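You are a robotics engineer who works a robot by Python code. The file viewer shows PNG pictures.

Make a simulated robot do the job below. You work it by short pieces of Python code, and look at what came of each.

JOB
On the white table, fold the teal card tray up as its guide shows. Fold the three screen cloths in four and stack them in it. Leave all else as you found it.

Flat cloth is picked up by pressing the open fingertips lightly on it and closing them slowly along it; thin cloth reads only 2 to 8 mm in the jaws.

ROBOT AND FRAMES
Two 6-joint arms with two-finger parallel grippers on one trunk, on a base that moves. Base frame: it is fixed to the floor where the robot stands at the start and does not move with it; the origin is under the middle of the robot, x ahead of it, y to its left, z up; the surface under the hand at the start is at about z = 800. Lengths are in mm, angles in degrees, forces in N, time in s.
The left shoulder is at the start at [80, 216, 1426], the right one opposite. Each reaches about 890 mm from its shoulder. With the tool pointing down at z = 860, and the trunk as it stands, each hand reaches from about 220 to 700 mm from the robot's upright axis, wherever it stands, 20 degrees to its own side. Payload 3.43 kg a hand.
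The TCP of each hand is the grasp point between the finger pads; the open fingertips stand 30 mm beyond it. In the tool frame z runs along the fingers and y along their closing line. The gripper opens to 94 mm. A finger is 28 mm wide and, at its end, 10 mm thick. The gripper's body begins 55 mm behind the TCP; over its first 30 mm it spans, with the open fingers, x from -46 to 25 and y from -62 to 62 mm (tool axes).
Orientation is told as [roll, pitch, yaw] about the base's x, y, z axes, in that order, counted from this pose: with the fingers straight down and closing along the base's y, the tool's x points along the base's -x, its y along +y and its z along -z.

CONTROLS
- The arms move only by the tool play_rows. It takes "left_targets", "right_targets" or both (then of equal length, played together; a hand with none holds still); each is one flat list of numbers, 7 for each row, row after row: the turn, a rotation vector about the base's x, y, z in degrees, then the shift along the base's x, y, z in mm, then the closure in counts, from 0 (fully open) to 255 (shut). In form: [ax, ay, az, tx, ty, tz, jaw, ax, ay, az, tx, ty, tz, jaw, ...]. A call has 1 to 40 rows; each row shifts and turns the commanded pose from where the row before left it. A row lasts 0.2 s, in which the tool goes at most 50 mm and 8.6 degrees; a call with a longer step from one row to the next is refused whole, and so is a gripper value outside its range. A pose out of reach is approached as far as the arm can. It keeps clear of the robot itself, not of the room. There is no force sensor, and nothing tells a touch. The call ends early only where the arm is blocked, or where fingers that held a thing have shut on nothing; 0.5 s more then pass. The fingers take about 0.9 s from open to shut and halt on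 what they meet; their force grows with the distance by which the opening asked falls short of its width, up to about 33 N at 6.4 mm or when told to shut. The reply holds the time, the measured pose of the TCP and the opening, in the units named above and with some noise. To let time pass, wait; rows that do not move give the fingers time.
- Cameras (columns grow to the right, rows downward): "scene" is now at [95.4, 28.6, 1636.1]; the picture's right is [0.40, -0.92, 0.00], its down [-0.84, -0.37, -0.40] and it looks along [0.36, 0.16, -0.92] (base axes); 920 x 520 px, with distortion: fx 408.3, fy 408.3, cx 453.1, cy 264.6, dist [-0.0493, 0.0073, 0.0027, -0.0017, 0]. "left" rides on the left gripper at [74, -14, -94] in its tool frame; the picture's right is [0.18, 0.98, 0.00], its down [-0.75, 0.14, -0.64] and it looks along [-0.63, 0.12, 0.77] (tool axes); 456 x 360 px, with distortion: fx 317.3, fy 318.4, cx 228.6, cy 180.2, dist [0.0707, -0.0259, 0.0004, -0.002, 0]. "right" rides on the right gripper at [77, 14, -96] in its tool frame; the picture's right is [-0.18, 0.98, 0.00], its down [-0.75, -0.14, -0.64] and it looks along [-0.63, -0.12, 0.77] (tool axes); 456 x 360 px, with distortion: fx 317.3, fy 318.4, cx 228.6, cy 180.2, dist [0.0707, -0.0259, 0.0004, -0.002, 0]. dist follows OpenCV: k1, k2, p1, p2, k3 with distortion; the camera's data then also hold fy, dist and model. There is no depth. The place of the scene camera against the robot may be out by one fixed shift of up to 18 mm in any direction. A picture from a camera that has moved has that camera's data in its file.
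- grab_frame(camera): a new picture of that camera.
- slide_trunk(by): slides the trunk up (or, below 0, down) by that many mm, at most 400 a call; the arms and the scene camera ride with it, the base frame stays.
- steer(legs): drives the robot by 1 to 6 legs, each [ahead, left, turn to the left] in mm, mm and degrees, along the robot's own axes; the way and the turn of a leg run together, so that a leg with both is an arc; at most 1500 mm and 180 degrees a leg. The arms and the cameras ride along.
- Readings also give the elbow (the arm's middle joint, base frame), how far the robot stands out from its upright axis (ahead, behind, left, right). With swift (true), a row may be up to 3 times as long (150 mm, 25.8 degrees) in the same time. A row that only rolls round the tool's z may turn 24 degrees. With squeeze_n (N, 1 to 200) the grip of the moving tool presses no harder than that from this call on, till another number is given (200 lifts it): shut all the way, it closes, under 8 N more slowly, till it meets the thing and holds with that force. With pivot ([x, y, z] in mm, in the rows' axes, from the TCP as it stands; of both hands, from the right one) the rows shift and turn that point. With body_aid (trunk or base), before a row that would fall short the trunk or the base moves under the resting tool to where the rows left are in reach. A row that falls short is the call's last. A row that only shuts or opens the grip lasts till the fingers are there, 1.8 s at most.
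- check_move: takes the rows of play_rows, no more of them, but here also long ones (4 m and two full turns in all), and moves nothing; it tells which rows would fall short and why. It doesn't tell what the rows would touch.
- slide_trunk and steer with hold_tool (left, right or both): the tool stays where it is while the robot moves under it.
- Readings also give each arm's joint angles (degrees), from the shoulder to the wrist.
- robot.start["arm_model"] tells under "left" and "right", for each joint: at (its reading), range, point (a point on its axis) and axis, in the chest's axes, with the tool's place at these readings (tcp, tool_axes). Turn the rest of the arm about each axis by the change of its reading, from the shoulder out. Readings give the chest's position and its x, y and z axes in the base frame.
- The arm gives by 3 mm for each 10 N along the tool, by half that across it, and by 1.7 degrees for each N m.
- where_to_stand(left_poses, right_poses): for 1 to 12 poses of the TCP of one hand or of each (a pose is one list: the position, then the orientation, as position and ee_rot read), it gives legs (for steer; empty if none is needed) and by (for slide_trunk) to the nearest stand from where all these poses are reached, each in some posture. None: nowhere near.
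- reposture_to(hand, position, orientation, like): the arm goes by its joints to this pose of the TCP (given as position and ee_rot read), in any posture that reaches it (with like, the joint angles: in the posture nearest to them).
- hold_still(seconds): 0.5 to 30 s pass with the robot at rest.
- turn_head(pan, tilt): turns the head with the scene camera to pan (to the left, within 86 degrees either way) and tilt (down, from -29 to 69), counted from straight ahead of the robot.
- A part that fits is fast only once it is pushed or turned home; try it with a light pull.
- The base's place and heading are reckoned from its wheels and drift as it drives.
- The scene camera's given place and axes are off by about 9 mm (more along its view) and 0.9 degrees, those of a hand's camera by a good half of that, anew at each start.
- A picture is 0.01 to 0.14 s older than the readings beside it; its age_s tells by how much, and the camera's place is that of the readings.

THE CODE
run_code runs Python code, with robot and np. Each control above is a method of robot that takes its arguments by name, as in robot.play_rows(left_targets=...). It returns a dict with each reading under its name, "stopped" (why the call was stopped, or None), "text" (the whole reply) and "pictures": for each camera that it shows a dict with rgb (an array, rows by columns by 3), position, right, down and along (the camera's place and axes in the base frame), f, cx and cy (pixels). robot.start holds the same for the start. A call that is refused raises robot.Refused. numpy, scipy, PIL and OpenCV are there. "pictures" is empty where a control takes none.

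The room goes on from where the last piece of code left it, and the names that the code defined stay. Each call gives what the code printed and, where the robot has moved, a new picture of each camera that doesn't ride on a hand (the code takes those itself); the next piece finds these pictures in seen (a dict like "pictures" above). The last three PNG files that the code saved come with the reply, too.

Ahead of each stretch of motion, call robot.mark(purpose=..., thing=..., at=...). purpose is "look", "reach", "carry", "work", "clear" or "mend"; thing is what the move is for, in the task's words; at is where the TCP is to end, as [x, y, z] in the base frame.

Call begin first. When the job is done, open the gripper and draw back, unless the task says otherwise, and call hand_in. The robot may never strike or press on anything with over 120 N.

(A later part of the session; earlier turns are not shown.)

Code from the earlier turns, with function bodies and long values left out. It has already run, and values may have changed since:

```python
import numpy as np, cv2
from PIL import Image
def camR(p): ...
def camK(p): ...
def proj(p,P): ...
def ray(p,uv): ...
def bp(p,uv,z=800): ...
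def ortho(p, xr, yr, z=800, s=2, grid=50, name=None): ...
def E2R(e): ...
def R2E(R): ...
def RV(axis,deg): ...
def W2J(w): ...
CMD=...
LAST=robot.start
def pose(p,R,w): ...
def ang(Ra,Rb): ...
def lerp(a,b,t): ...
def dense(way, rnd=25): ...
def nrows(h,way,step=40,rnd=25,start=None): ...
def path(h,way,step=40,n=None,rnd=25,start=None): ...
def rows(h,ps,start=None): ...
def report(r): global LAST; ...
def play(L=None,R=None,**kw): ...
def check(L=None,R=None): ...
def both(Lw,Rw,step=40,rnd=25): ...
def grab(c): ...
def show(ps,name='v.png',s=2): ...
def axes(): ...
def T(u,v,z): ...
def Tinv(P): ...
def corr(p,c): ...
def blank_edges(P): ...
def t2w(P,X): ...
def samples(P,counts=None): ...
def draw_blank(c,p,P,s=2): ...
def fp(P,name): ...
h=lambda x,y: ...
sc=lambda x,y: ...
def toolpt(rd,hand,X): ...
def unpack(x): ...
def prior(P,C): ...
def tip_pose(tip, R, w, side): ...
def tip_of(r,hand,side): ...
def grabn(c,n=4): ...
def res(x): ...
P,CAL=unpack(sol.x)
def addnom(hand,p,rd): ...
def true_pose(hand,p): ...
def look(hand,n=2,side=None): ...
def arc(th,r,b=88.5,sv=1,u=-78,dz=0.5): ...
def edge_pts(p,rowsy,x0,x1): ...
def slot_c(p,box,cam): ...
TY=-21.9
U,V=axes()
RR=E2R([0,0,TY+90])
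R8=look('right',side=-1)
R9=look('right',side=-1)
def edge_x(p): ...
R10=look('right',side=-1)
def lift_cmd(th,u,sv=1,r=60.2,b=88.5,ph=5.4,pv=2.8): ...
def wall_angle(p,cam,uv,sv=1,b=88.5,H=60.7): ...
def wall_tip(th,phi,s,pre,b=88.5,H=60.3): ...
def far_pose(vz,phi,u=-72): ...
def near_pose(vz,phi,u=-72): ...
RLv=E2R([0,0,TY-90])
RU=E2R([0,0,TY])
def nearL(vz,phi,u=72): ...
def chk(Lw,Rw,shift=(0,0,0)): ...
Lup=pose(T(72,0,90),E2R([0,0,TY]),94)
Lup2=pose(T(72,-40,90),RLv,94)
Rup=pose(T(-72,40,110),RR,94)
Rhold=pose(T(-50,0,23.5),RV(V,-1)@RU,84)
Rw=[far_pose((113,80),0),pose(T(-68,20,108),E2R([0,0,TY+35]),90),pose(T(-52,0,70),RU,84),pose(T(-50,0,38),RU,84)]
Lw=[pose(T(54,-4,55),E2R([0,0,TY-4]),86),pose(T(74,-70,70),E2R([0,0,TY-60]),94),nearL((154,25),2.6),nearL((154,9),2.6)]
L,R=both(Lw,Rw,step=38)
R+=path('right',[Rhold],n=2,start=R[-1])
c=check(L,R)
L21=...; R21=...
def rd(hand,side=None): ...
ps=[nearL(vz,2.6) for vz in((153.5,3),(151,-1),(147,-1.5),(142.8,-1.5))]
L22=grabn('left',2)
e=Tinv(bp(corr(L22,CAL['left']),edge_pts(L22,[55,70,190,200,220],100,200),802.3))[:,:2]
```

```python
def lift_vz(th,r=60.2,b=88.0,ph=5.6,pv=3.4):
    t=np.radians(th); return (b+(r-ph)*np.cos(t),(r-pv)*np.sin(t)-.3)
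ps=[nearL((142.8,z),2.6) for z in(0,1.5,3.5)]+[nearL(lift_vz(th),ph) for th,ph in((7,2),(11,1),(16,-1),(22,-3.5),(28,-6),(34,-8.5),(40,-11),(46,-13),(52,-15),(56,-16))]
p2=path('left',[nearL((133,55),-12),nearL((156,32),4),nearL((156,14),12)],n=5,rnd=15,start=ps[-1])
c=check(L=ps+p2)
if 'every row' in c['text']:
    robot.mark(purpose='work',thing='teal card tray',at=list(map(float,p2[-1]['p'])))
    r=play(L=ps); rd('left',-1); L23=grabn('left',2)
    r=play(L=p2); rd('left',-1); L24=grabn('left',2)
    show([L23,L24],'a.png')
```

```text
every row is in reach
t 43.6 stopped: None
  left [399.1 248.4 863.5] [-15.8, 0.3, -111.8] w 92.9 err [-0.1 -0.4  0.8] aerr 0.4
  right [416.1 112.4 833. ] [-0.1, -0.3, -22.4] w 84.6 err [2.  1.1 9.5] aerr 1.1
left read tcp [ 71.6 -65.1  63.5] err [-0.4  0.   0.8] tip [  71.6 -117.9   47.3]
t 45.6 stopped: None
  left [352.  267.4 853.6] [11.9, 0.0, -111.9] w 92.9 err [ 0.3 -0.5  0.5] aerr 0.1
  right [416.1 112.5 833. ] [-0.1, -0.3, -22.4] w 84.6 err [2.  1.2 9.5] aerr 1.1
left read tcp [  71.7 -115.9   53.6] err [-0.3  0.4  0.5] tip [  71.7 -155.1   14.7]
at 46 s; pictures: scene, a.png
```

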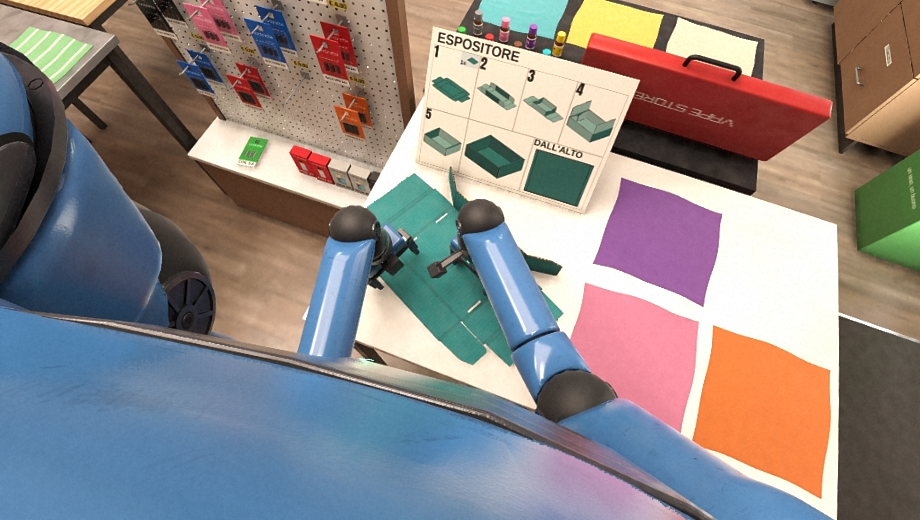

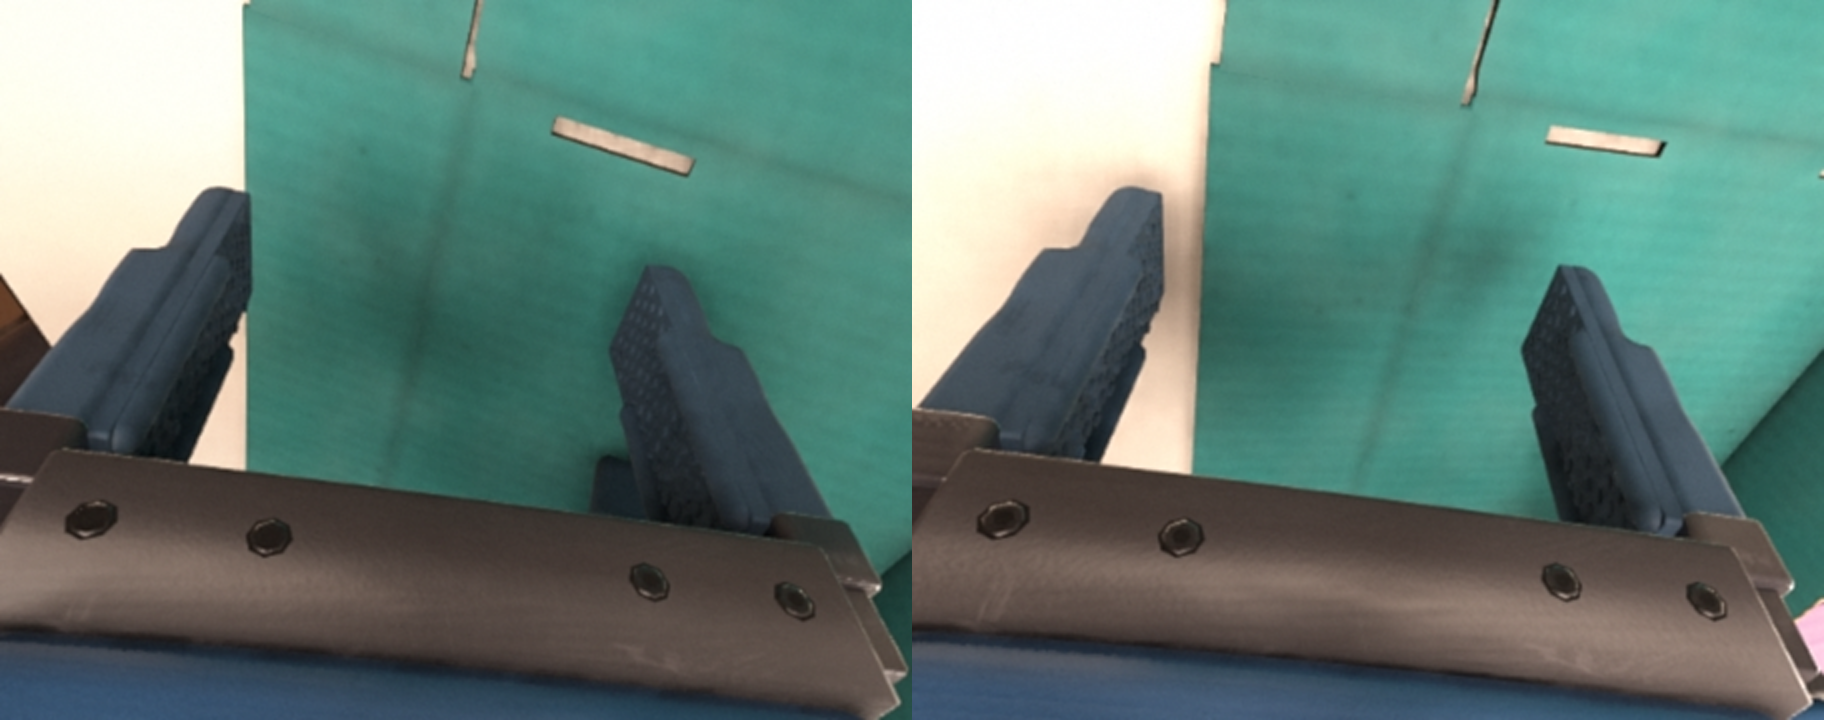

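```python
def line_tri(views,axis=0):
    # edge parallel to u (axis 0) or v (axis 1): returns (other coord, z)
    A=[];b=[]
    k=1 if axis==0 else 0
    for cam,p,uv in views:
        q=corr(p,CAL[cam]); o=Tinv(q['position'])
        for d in ray(q,uv):
            dv=np.array([d@U,d@V,d[2]]); n=np.array([dv[2],-dv[k]]); n/=np.linalg.norm(n); A.append(n); b.append(n@o[[k,2]])
    return np.linalg.lstsq(np.array(A),np.array(b),rcond=None)[0]
def tri(views):
    A=np.zeros((3,3));b=np.zeros(3)
    for cam,p,uv in views:
        q=corr(p,CAL[cam]); d=ray(q,[uv])[0]; M=np.eye(3)-np.outer(d,d); A+=M;b+=M@q['position']
    return np.linalg.solve(A,b)
print(line_tri([('left',L23,edge_pts(L23,[20,40,60,80],100,160)),('left',L24,edge_pts(L24,[45,60,80,100],120,180))]))
print(Tinv(tri([('left',L23,h(467,79)),('left',L24,h(553,106))])), Tinv(tri([('left',L23,h(243,4)),('left',L24,h(299,63))])))
print(slot_c(L21,(315,70,405,110),'left'),slot_c(L22,(310,80,405,120),'left'),slot_c(L23,(265,50,355,95),'left'),slot_c(L24,(308,55,385,88),'left'))
print(wall_angle(L23,'left',edge_pts(L23,[20,40,60,80],100,160),sv=-1,b=87))
```

```text
[-145.99738746    2.71797291]
[106.23637901 -84.71956252   2.05483953] [ 107.60464899 -145.37486963    2.51714175]
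[100.79 -46.1 ] [101.07 -45.28] [101.84 -42.56] [101.87 -43.25]
[[(63.4, 117.0), (-2.6, 97.8)], [(63.3, 110.2), (-2.5, 87.5)], [(63.1, 102.8), (-2.2, 76.5)], [(62.8, 94.6), (-1.8, 64.5)]]
at 46 s; pictures: none, as the robot has not moved
```

```python
R24=grabn('right',2)
a0=slot_c(R21,(45,3,120,108),'right');a1=slot_c(R24,(45,3,120,108),'right');print(a0,a1)
b0=slot_c(L21,(315,70,405,110),'left');b1=slot_c(L24,(308,55,385,88),'left');print(b0,b1)
d=np.degrees(((b1-b0)[1]-(a1-a0)[1])/203); print(d)
TC=T(((b1-b0)[0]+(a1-a0)[0])/2-46*np.radians(d),((b1-b0)[1]+(a1-a0)[1])/2,0); TY-=d; U,V=axes(); RLv=E2R([0,0,TY-90]); RU=E2R([0,0,TY]); RR=E2R([0,0,TY+90])
print(TC,TY)
e=Tinv(bp(corr(L24,CAL['left']),edge_pts(L24,[45,70,100,200,220],120,180),802.5))[:,:2]; print(np.round(e,1))
print(np.round(Tinv(LAST['right_position']),1),LAST['right_ee_rot'])
for u in(60,50):
    print(u,robot.check_move(left_targets=rows('left',[nearL((153,3),2.6,u),nearL(lift_vz(55),2,u),nearL((110,45),24,u),nearL((45,25),3,u)]))['text'][:200])
```

```text
[-99.89 -47.78] [-98.94 -47.06]
[100.79 -46.1 ] [101.87 -43.25]
0.6011823170584507
[434.61785388 157.5311417  800.        ] -22.50118231705845
[[  99.9 -148.5]
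 [  88.5 -148.7]
 [  73.1 -148.8]
 [   2.7 -149.1]
 [ -16.4 -149.2]]
[-48.7   0.1  33. ] [-0.1, -0.3, -22.4]
60 every row is in reach
50 every row is in reach
at 46 s; pictures: scene
```

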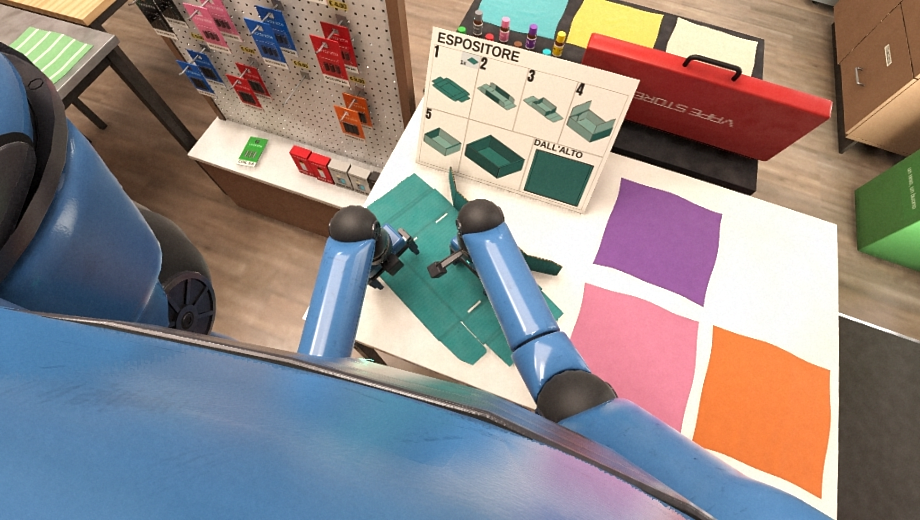

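```python
Rq=pose(CMD['right']['p']+[0,0,-2.5],CMD['right']['R'],84)
uu=52
ps=path('left',[nearL((153,3),2.4,uu)],n=3)+[nearL(vz,2.4,uu) for vz in((151.5,-1),(148,-1.5),(145.0,-1.5))]
robot.mark(purpose='mend',thing='teal card tray',at=list(map(float,ps[-1]['p'])))
r=play(ps,[Rq]); rd('left',-1); rd('right')
L25=grabn('left',2); print(np.round(Tinv(bp(corr(L25,CAL['left']),edge_pts(L25,[40,70,190,220],100,200),802.3))[:,:2],1).tolist())
robot.mark(purpose='work',thing='teal card tray',at=list(map(float,nearL((145,4.5),2.4,uu)['p'])))
r=play(L=[nearL((144.8,z),2.4,uu) for z in(0,1.5,3,4.5)]); rd('left',-1); rd('right')
L26=grabn('left',2)
show([L25,L26],'a.png')
```

```text
t 47.1 stopped: None
  left [358.9 243.8 831.6] [1.7, 0.1, -112.5] w 94.0 err [-3.9  0.2  1.2] aerr 0.7
  right [416.1 112.5 832.9] [-0.1, -0.4, -22.4] w 84.6 err [ 2.   1.2 11.9] aerr 1.1
left read tcp [  50.7 -103.    31.6] err [-1.3 -3.7  1.2] tip [  50.8 -149.1    0.2]
right read tcp [-48.7   0.1  32.9] err [ 1.9  1.4 11.9]
[[86.6, -148.7], [74.6, -148.8], [6.0, -149.2], [-18.8, -149.3]]
t 48.1 stopped: None
  left [359.1 243.8 835.9] [2.0, 0.1, -112.5] w 94.0 err [-3.9  0.3 -0.5] aerr 0.4
  right [416.1 112.5 832.9] [-0.1, -0.4, -22.4] w 84.6 err [ 2.   1.2 11.9] aerr 1.1
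left read tcp [  50.8 -102.8   35.9] err [-1.2 -3.7 -0.5] tip [  50.9 -148.7    4.3]
right read tcp [-48.7   0.1  32.9] err [ 1.9  1.4 11.9]
at 48 s; pictures: scene, a.png
```

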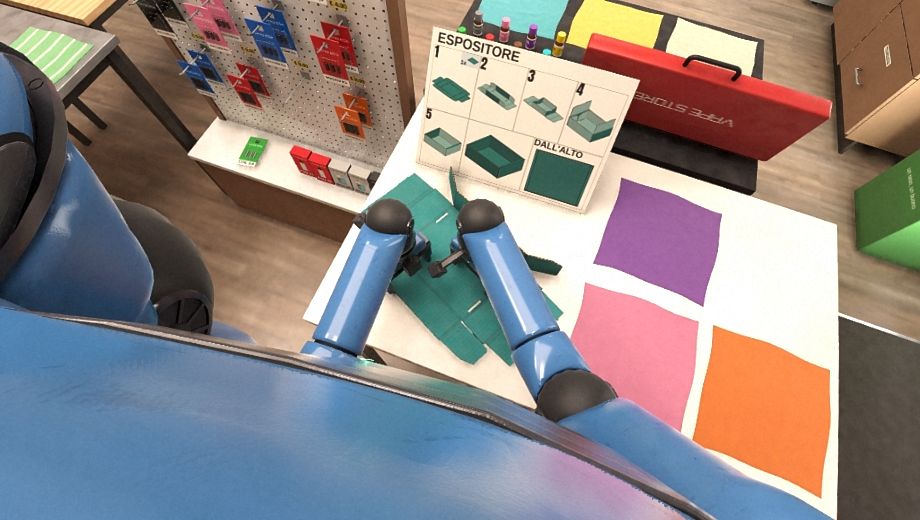

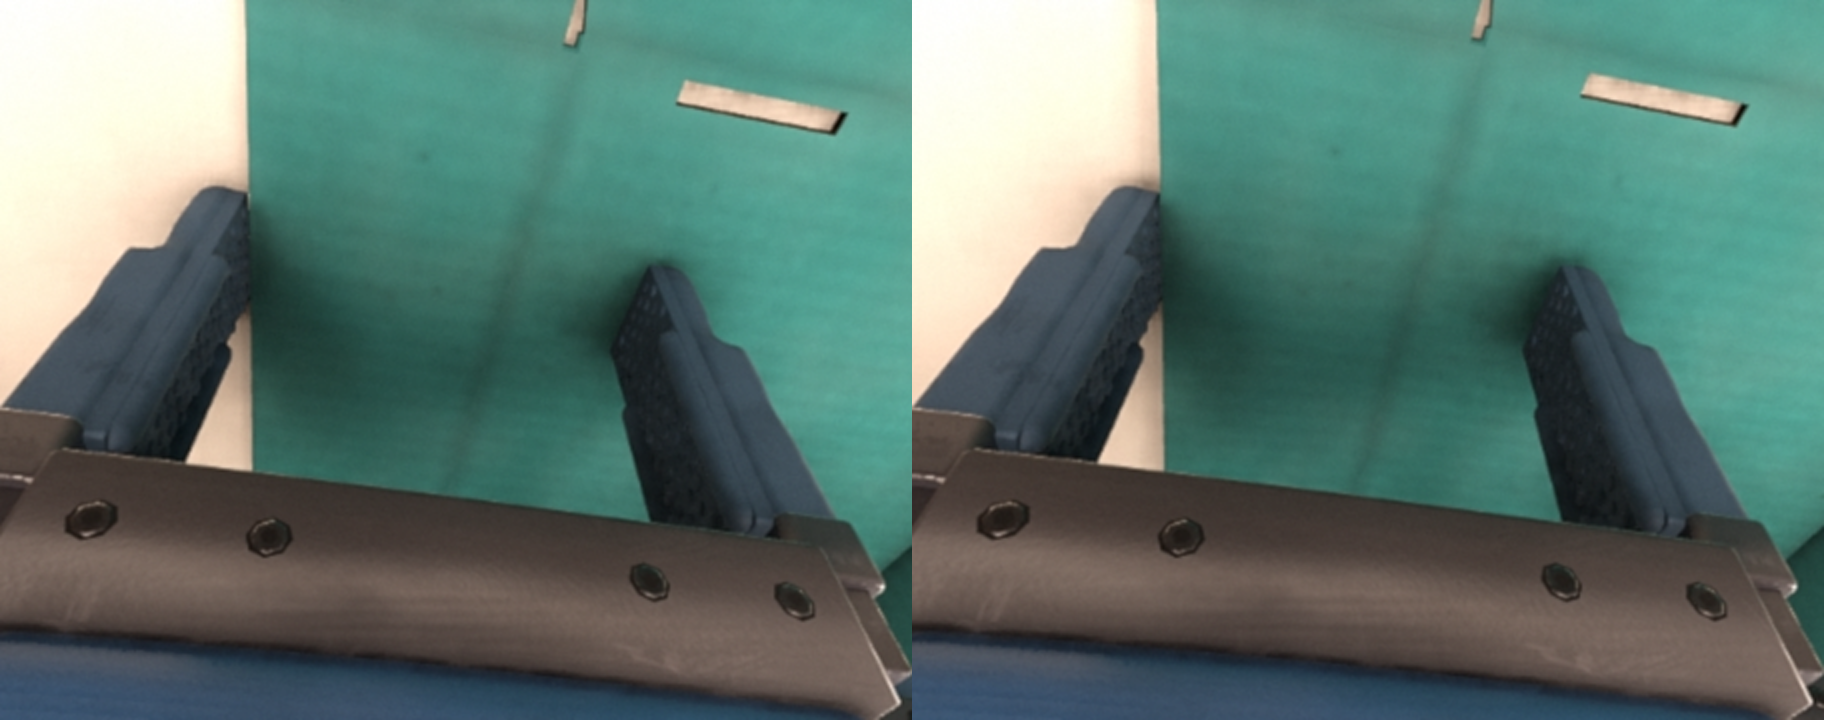

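```python
kw=dict(r=60.3,b=88.5,ph=4.1,pv=2.6)
VW=[]
for seg in (((8,2.4),(12,2),(17,1),(22,0)),((27,-1.5),(32,-3),(37,-4.5)),((41,-6),(45,-7.5),(49,-9))):
    ps=[nearL(lift_vz(th,**kw),ph,uu) for th,ph in seg]
    robot.mark(purpose='work',thing='teal card tray',at=list(map(float,ps[-1]['p'])))
    r=play(L=ps); rd('left',-1); VW.append(grabn('left',1))
    e=Tinv(r['left_position'])-Tinv(CMD['left']['p'])
    if e[1]>-1.2: break
show(VW[-2:],'a.png')
```

```text
t 49.3 stopped: None
  left [367.8 240.3 852.2] [0.3, 0.1, -112.6] w 92.9 err [-0.2 -1.1  0.9] aerr 0.3
  right [416.2 112.5 832.9] [-0.1, -0.3, -22.5] w 84.6 err [ 2.1  1.2 11.9] aerr 1.1
left read tcp [ 50.9 -93.4  52.2] err [-1.1  0.2  0.9] tip [  51.  -139.7   22. ]
at 49 s; pictures: scene, a.png
```

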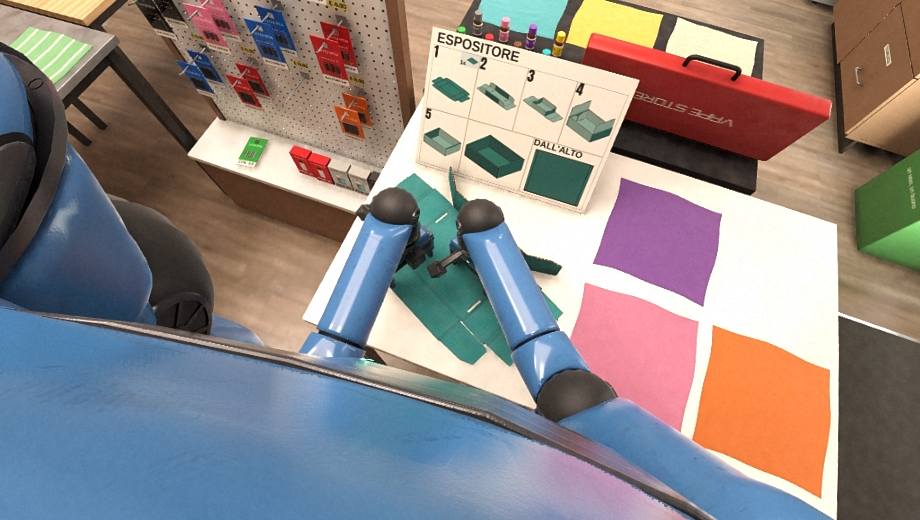

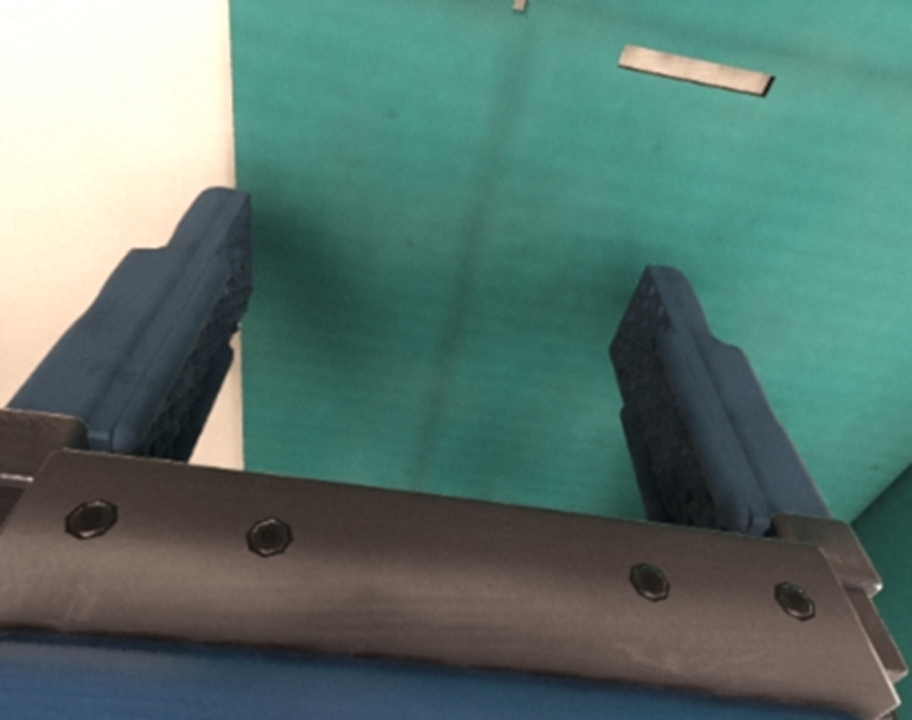

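```python
print(slot_c(L25,(330,32,432,75),'left'),slot_c(L26,(325,30,428,72),'left'),slot_c(VW[0],(300,15,395,55),'left'))
print(np.round(Tinv(bp(corr(VW[0],CAL['left']),edge_pts(VW[0],[20,50,80,200,220],100,160),802.3))[:,:2],1).tolist())
ps=path('left',[nearL((154,16),2.6,uu),nearL((153,3),2.8,uu)],n=3,rnd=8)+[nearL(vz,2.8,uu) for vz in((151.5,-1),(148,-2),(144,-2.3),(140,-2.3))]
robot.mark(purpose='mend',thing='teal card tray',at=list(map(float,ps[-1]['p'])))
r=play(ps); rd('left',-1); rd('right')
L27=grabn('left',2); print(np.round(Tinv(bp(corr(L27,CAL['left']),edge_pts(L27,[40,70,190,220],100,200),802.3))[:,:2],1).tolist(),slot_c(L27,(330,32,432,75),'left'))
show([L27],'a.png')
```

```text
[100.66 -45.86] [100.72 -45.77] [100.67 -45.48]
[[86.7, -148.4], [73.8, -148.6], [59.2, -148.8], [-24.7, -149.2], [-44.5, -149.3]]
t 50.9 stopped: None
  left [359.6 243.9 831.5] [1.6, 0.1, -112.7] w 94.0 err [-7.6  2.2  1.5] aerr 1.2
  right [416.2 112.6 833. ] [-0.1, -0.5, -22.5] w 85.0 err [ 2.1  1.3 12. ] aerr 1.2
left read tcp [  51.1 -102.4   31.5] err [-0.9 -7.8  1.5] tip [  51.3 -148.5    0.2]
right read tcp [-48.6   0.2  33. ] err [ 2.   1.4 12. ]
[[87.1, -148.4], [75.0, -148.5], [6.4, -149.1], [-18.4, -149.1]] [100.95 -45.42]
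at 51 s; pictures: scene, a.png
```

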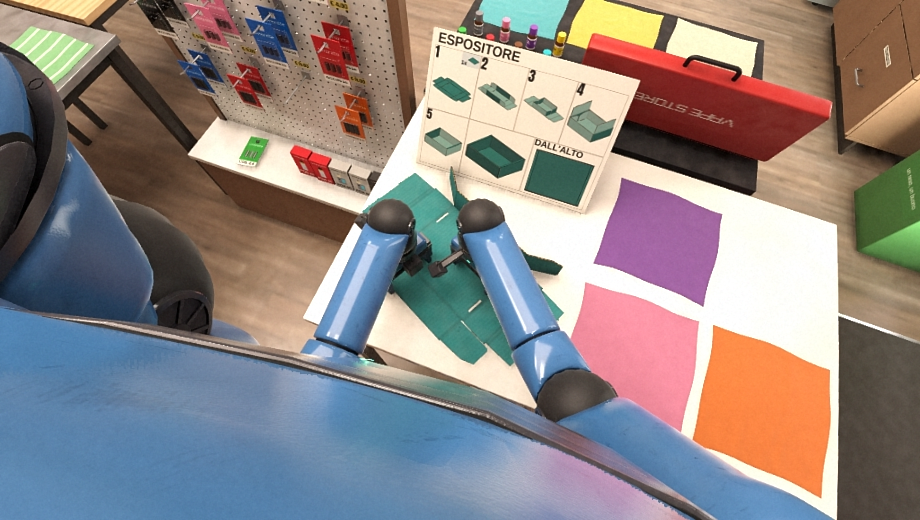

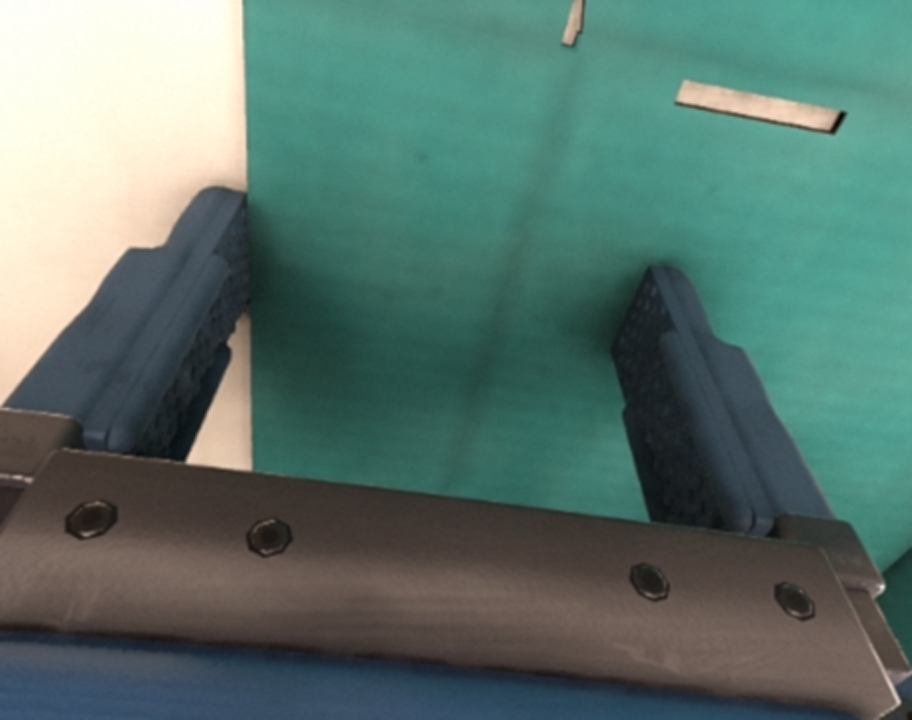

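```python
robot.mark(purpose='work',thing='teal card tray',at=list(map(float,nearL(lift_vz(45),2.8,uu)['p'])))
r=play(L=[nearL((140.3,z),2.8,uu) for z in(-1,0.5,2,4)]); rd('left',-1); rd('right')
L28=grabn('left',2); print(slot_c(L28,(325,30,428,72),'left'))
show([L27,L28],'a.png')
```

```text
t 52.0 stopped: None
  left [361.3 244.  835. ] [1.9, 0.2, -112.9] w 94.0 err [-5.6  2.1 -1.3] aerr 1.0
  right [416.9 112.6 833. ] [-0.1, -0.5, -22.7] w 85.0 err [ 2.8  1.3 12. ] aerr 1.3
left read tcp [  51.8 -100.8   35. ] err [-0.2 -6.  -1.3] tip [  52.3 -146.8    3.5]
right read tcp [-48.3   0.8  33. ] err [ 2.3  2.1 12. ]
[101.14 -43.42]
at 52 s; pictures: scene, a.png
```

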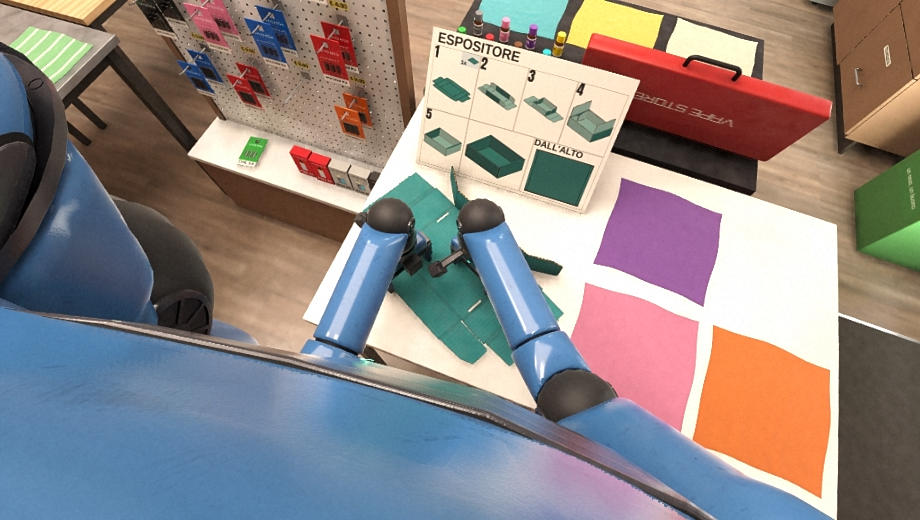

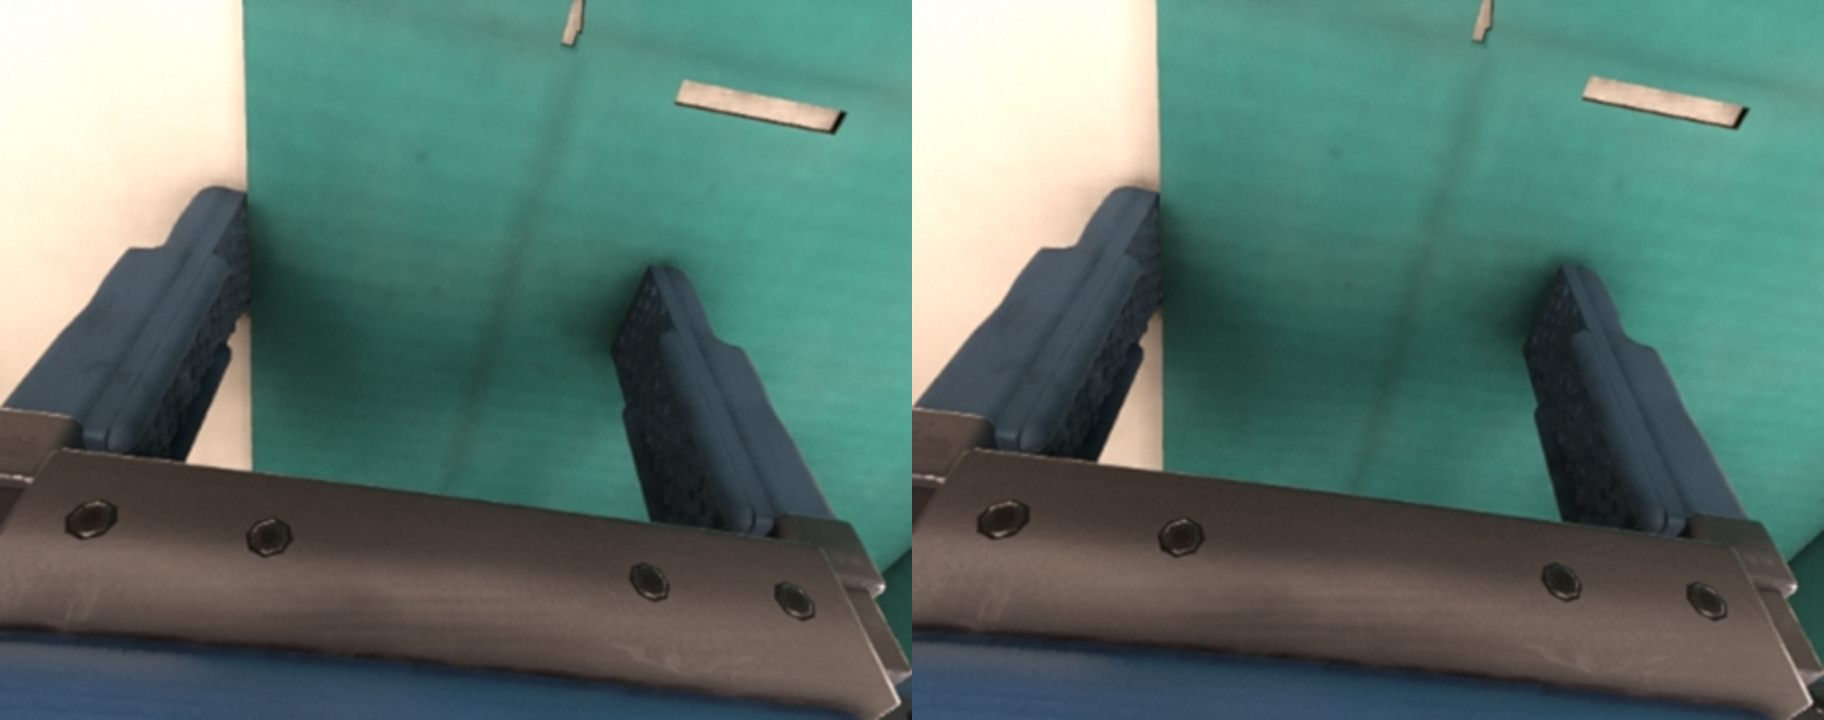

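```python
kw=dict(r=60.1,b=86.8,ph=6.4,pv=2.6)
VW=[]
for seg in ((7,10,13,16),(20,24,28),(32,36,40),(44,48)):
    ps=[nearL(np.add(lift_vz(th,**kw),(0,.6)),2.8,uu) for th in seg]
    r=play(L=ps); rd('left',-1); VW.append(grabn('left',1))
    t=Tinv(tip_of(r,'left',-1)); print('  angle %.1f radius %.1f'%(np.degrees(np.arctan2(t[2]-.5,-t[1]-86.8)),np.hypot(t[2]-.5,-t[1]-86.8)))
    e=Tinv(r['left_position'])-Tinv(CMD['left']['p'])
    if e[1]>-1.5: break
show(VW[-2:],'a.png')
```

```text
t 53.0 stopped: None
  left [363.2 243.4 846.9] [1.9, 0.2, -112.9] w 94.0 err [-5.5  2.3 -1.5] aerr 1.0
  right [417.1 112.6 833. ] [-0.1, -0.5, -22.7] w 85.0 err [ 3.   1.3 12. ] aerr 1.3
left read tcp [ 52.  -98.8  46.9] err [ 0.  -5.9 -1.5] tip [  52.4 -144.8   15.4]
  angle 14.4 radius 59.9
t 54.1 stopped: None
  left [372.5 238.7 859.6] [2.9, 0.1, -112.5] w 92.9 err [-0.  -0.8  0. ] aerr 0.1
  right [417.2 112.5 832.9] [-0.1, -0.4, -22.7] w 85.0 err [ 3.1  1.2 11.9] aerr 1.3
left read tcp [ 51.2 -88.5  59.6] err [-0.8  0.3  0. ] tip [  51.3 -133.3   27.3]
  angle 29.9 radius 53.7
at 54 s; pictures: scene, a.png
```

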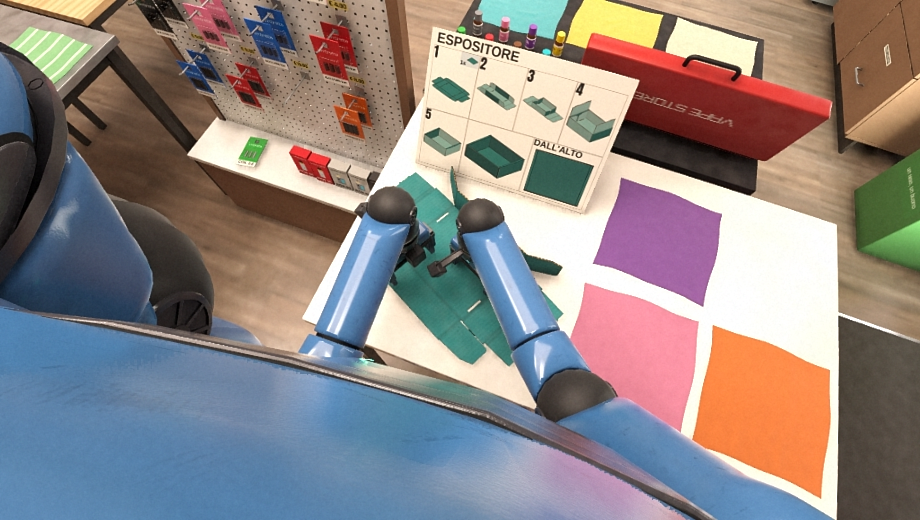

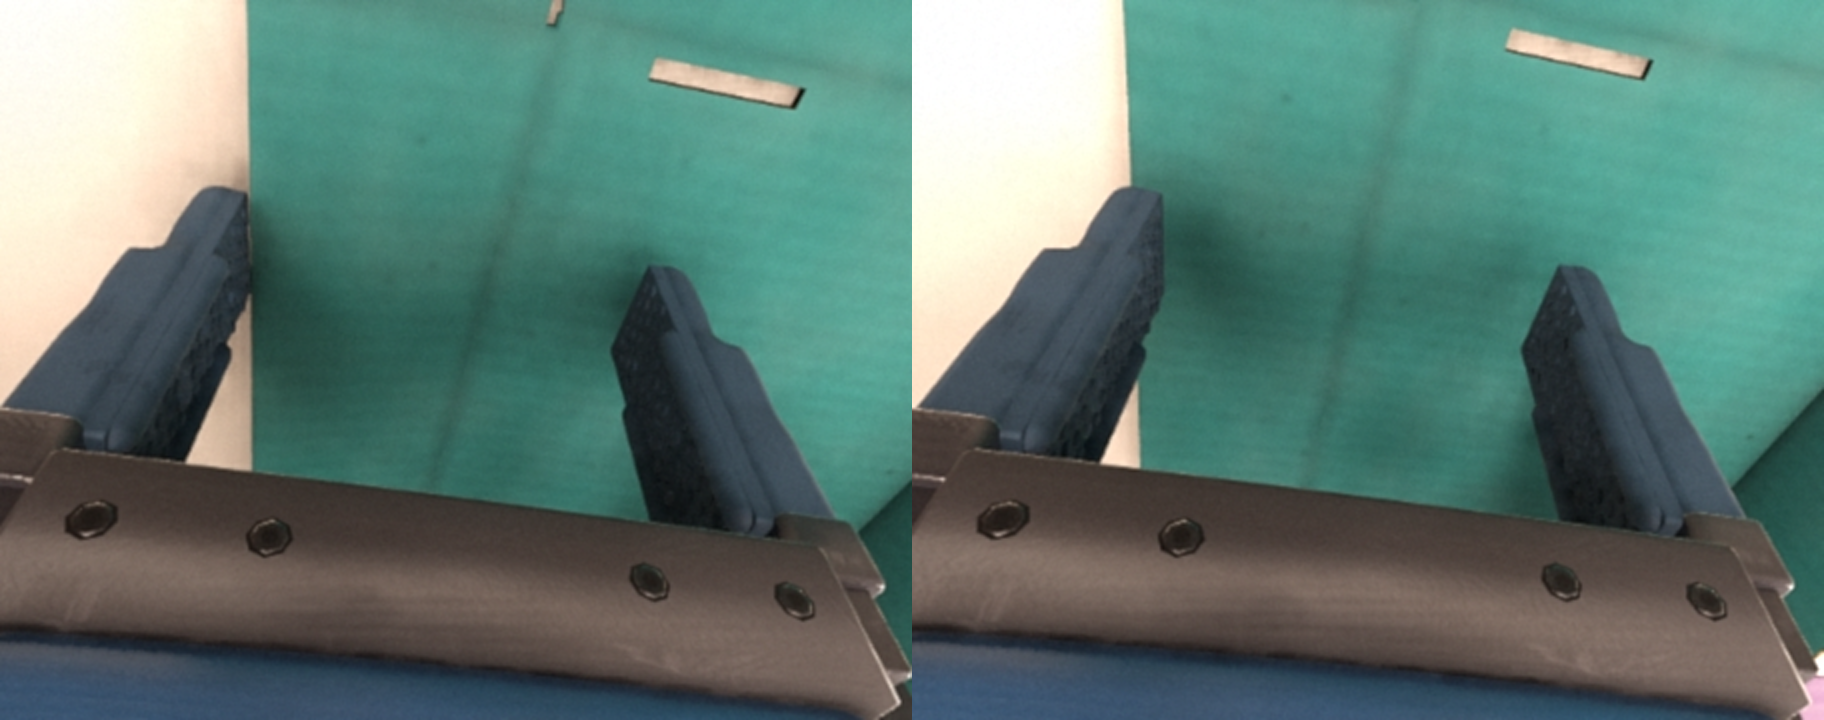

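```python
p=VW[1]; print(slot_c(VW[0],(315,20,412,62),'left'),slot_c(p,(288,8,378,48),'left'))
print(np.round(Tinv(bp(corr(p,CAL['left']),edge_pts(p,[20,50,80,215,225],90,160),802.3))[:,:2],1).tolist())
print(np.round(Tinv(corr(p,CAL['left'])['position']),1))
def zoom(p,box,s=8,g=.7):
    a=np.array(Image.fromarray(p['rgb']).crop(box).resize(((box[2]-box[0])*s,(box[3]-box[1])*s),Image.LANCZOS)); return ((a/255.)**g*255).astype(np.uint8)
Image.fromarray(np.hstack([zoom(x,(100,75,150,175)) for x in(L27,L28,VW[0],VW[1])])).save('a.png')
Image.fromarray(np.hstack([zoom(x,(105,105,165,195)) for x in(R8,R9,R10)])).save('b.png')
for x in(L27,L28,VW[0]): print(np.round(edge_pts(x,[40,60,80,185,200],100,160)[:,0],2))
```

```text
[101.48 -43.17] [101.5  -42.64]
[[84.9, -146.1], [71.6, -146.3], [56.5, -146.7], [-45.0, -148.3], [-55.8, -148.3]]
[ 134.6 -106.4  163.6]
[121.91 122.49 122.84 124.68 125.03]
[122.42 122.82 123.36 124.63 124.74]
[123.47 123.78 124.31 125.34 125.28]
at 54 s; pictures: a.png, b.png
```

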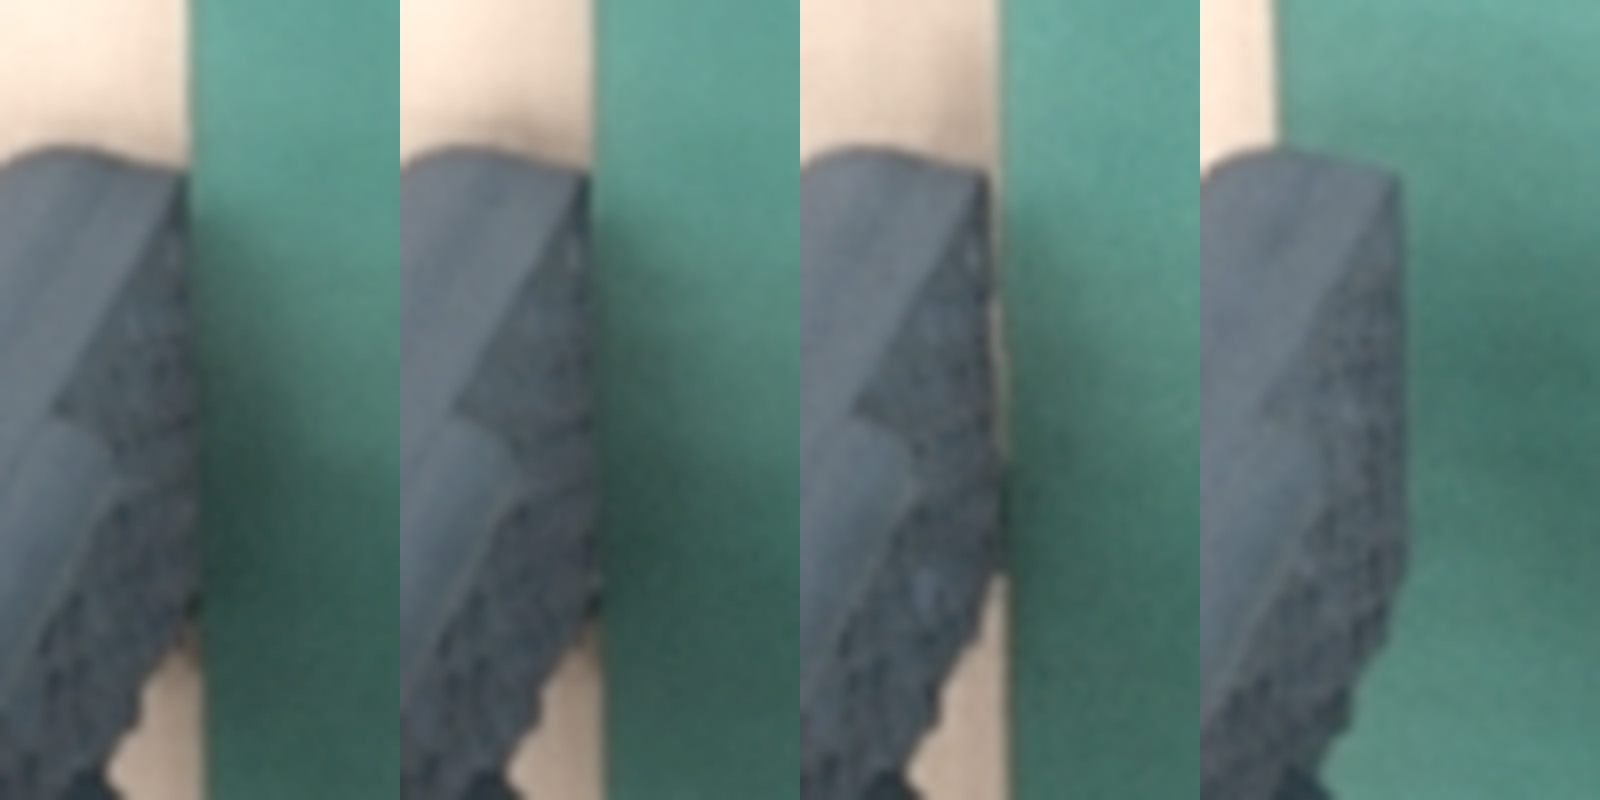

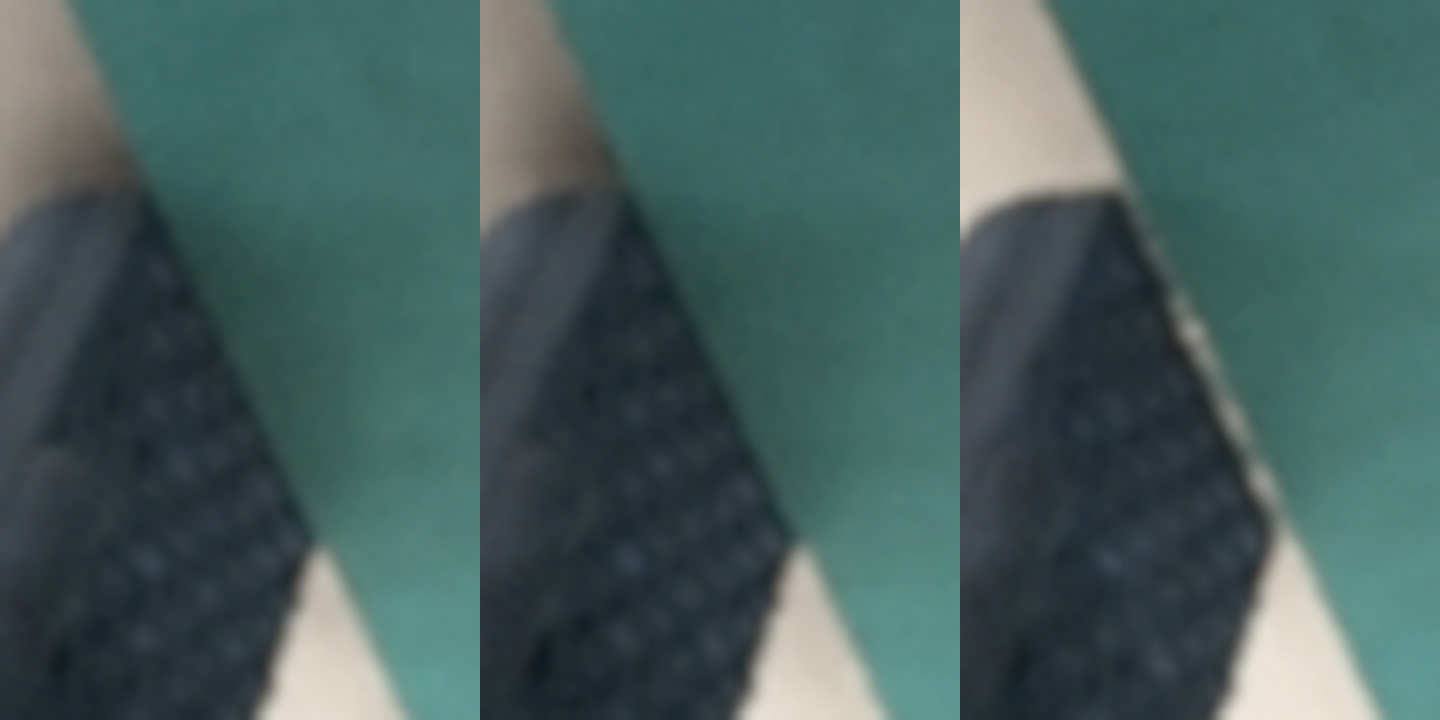

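```python
TC=T(0.3,2.1,0); TY-=0.75; U,V=axes(); RLv=E2R([0,0,TY-90]); RU=E2R([0,0,TY]); RR=E2R([0,0,TY+90])
print(np.round(Tinv(bp(corr(VW[1],CAL['left']),edge_pts(VW[1],[20,50,80,215,225],90,160),802.5))[:,:2],1).tolist())
ZA=np.array([0,0,1.])
def pad_pose(pt,R,loc,w=94):
    return pose(np.array(pt)-R@np.array(loc,float),R,w)
def nearR(phi,rho,beta): return RV(ZA,beta)@RV(V,-rho)@RV(U,-phi)@RLv
C1=(-14,-47,30); C2=(14,-47,30)
def nearC(v,z,phi=2.8,rho=0,beta=3.5,u=38): return pad_pose(T(u,-v,z),nearR(phi,rho,beta),C1)
def pts(q): return [np.round(Tinv(q['p']+q['R']@np.array(c)),1).tolist() for c in(C1,C2,(14,47,30))]
print(pts(nearC(144,10)),pts(nearC(144,10,rho=17)))
a=path('left',[nearC(154,20),nearC(153,3)],n=4,rnd=10)+[nearC(*vz) for vz in((151.5,-1),(148,-2),(143.8,-2))]
b=[nearC(*vz) for vz in((143.9,-.5),(143.9,1.5),(143.8,4),(143.5,7.5),(143.1,11))]
c=[nearC(143.1,11,rho=rh) for rh in(2.5,6,10,14,17)]
check(L=a+b+c)
robot.mark(purpose='mend',thing='teal card tray',at=list(map(float,c[-1]['p'])))
def rc():
    q=pose(LAST['left_position'],E2R(LAST['left_ee_rot']),94); print('   corners',pts(q),'cmd',pts(CMD['left'])[0])
r=play(L=a); rc()
r=play(L=b); rc(); La=grabn('left',1)
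e=Tinv(r['left_position'])-Tinv(CMD['left']['p'])
if e[1]<-2:
    r=play(L=c); rc(); Lb=grabn('left',1); show([La,Lb],'a.png')
else: show([La],'a.png')
```

```text
[[82.7, -149.2], [69.5, -149.3], [54.4, -149.5], [-47.1, -149.7], [-57.8, -149.6]]
[[38.0, -144.0, 10.0], [65.9, -145.7, 10.0], [71.7, -52.0, 14.6]] [[38.0, -144.0, 10.0], [64.7, -145.6, 1.8], [71.8, -52.0, 6.2]]
every row is in reach
t 55.8 stopped: None
  left [362.4 247.4 831.6] [1.7, 0.1, -110.2] w 94.0 err [-4.7  0.9  1.3] aerr 1.2
  right [417.1 112.6 833. ] [-0.1, -0.5, -22.7] w 85.0 err [ 3.   1.3 12. ] aerr 1.3
   corners [[37.4, -149.2, 0.2], [65.3, -150.7, 0.2], [70.3, -56.9, 3.0]] cmd [38.0, -143.8, -2.0]
t 57.1 stopped: None
  left [363.4 247.  842.3] [2.0, 0.3, -110.1] w 94.0 err [-4.3  0.8 -1. ] aerr 0.9
  right [417.2 112.6 833. ] [-0.1, -0.5, -22.7] w 85.0 err [ 3.1  1.3 12. ] aerr 1.3
   corners [[37.4, -147.9, 10.6], [65.4, -149.5, 10.8], [70.5, -55.7, 14.0]] cmd [38.0, -143.1, 11.0]
t 58.5 stopped: None
  left [366.6 255.3 837. ] [2.1, -17.2, -109.7] w 94.0 err [-4.1  0.8 -0.8] aerr 0.7
  right [417.3 112.7 833. ] [-0.1, -0.5, -22.8] w 85.0 err [ 3.2  1.4 12. ] aerr 1.4
   corners [[37.1, -147.6, 10.9], [63.8, -149.2, 2.6], [70.6, -55.5, 5.9]] cmd [38.0, -143.1, 11.0]
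at 59 s; pictures: scene, a.png
```

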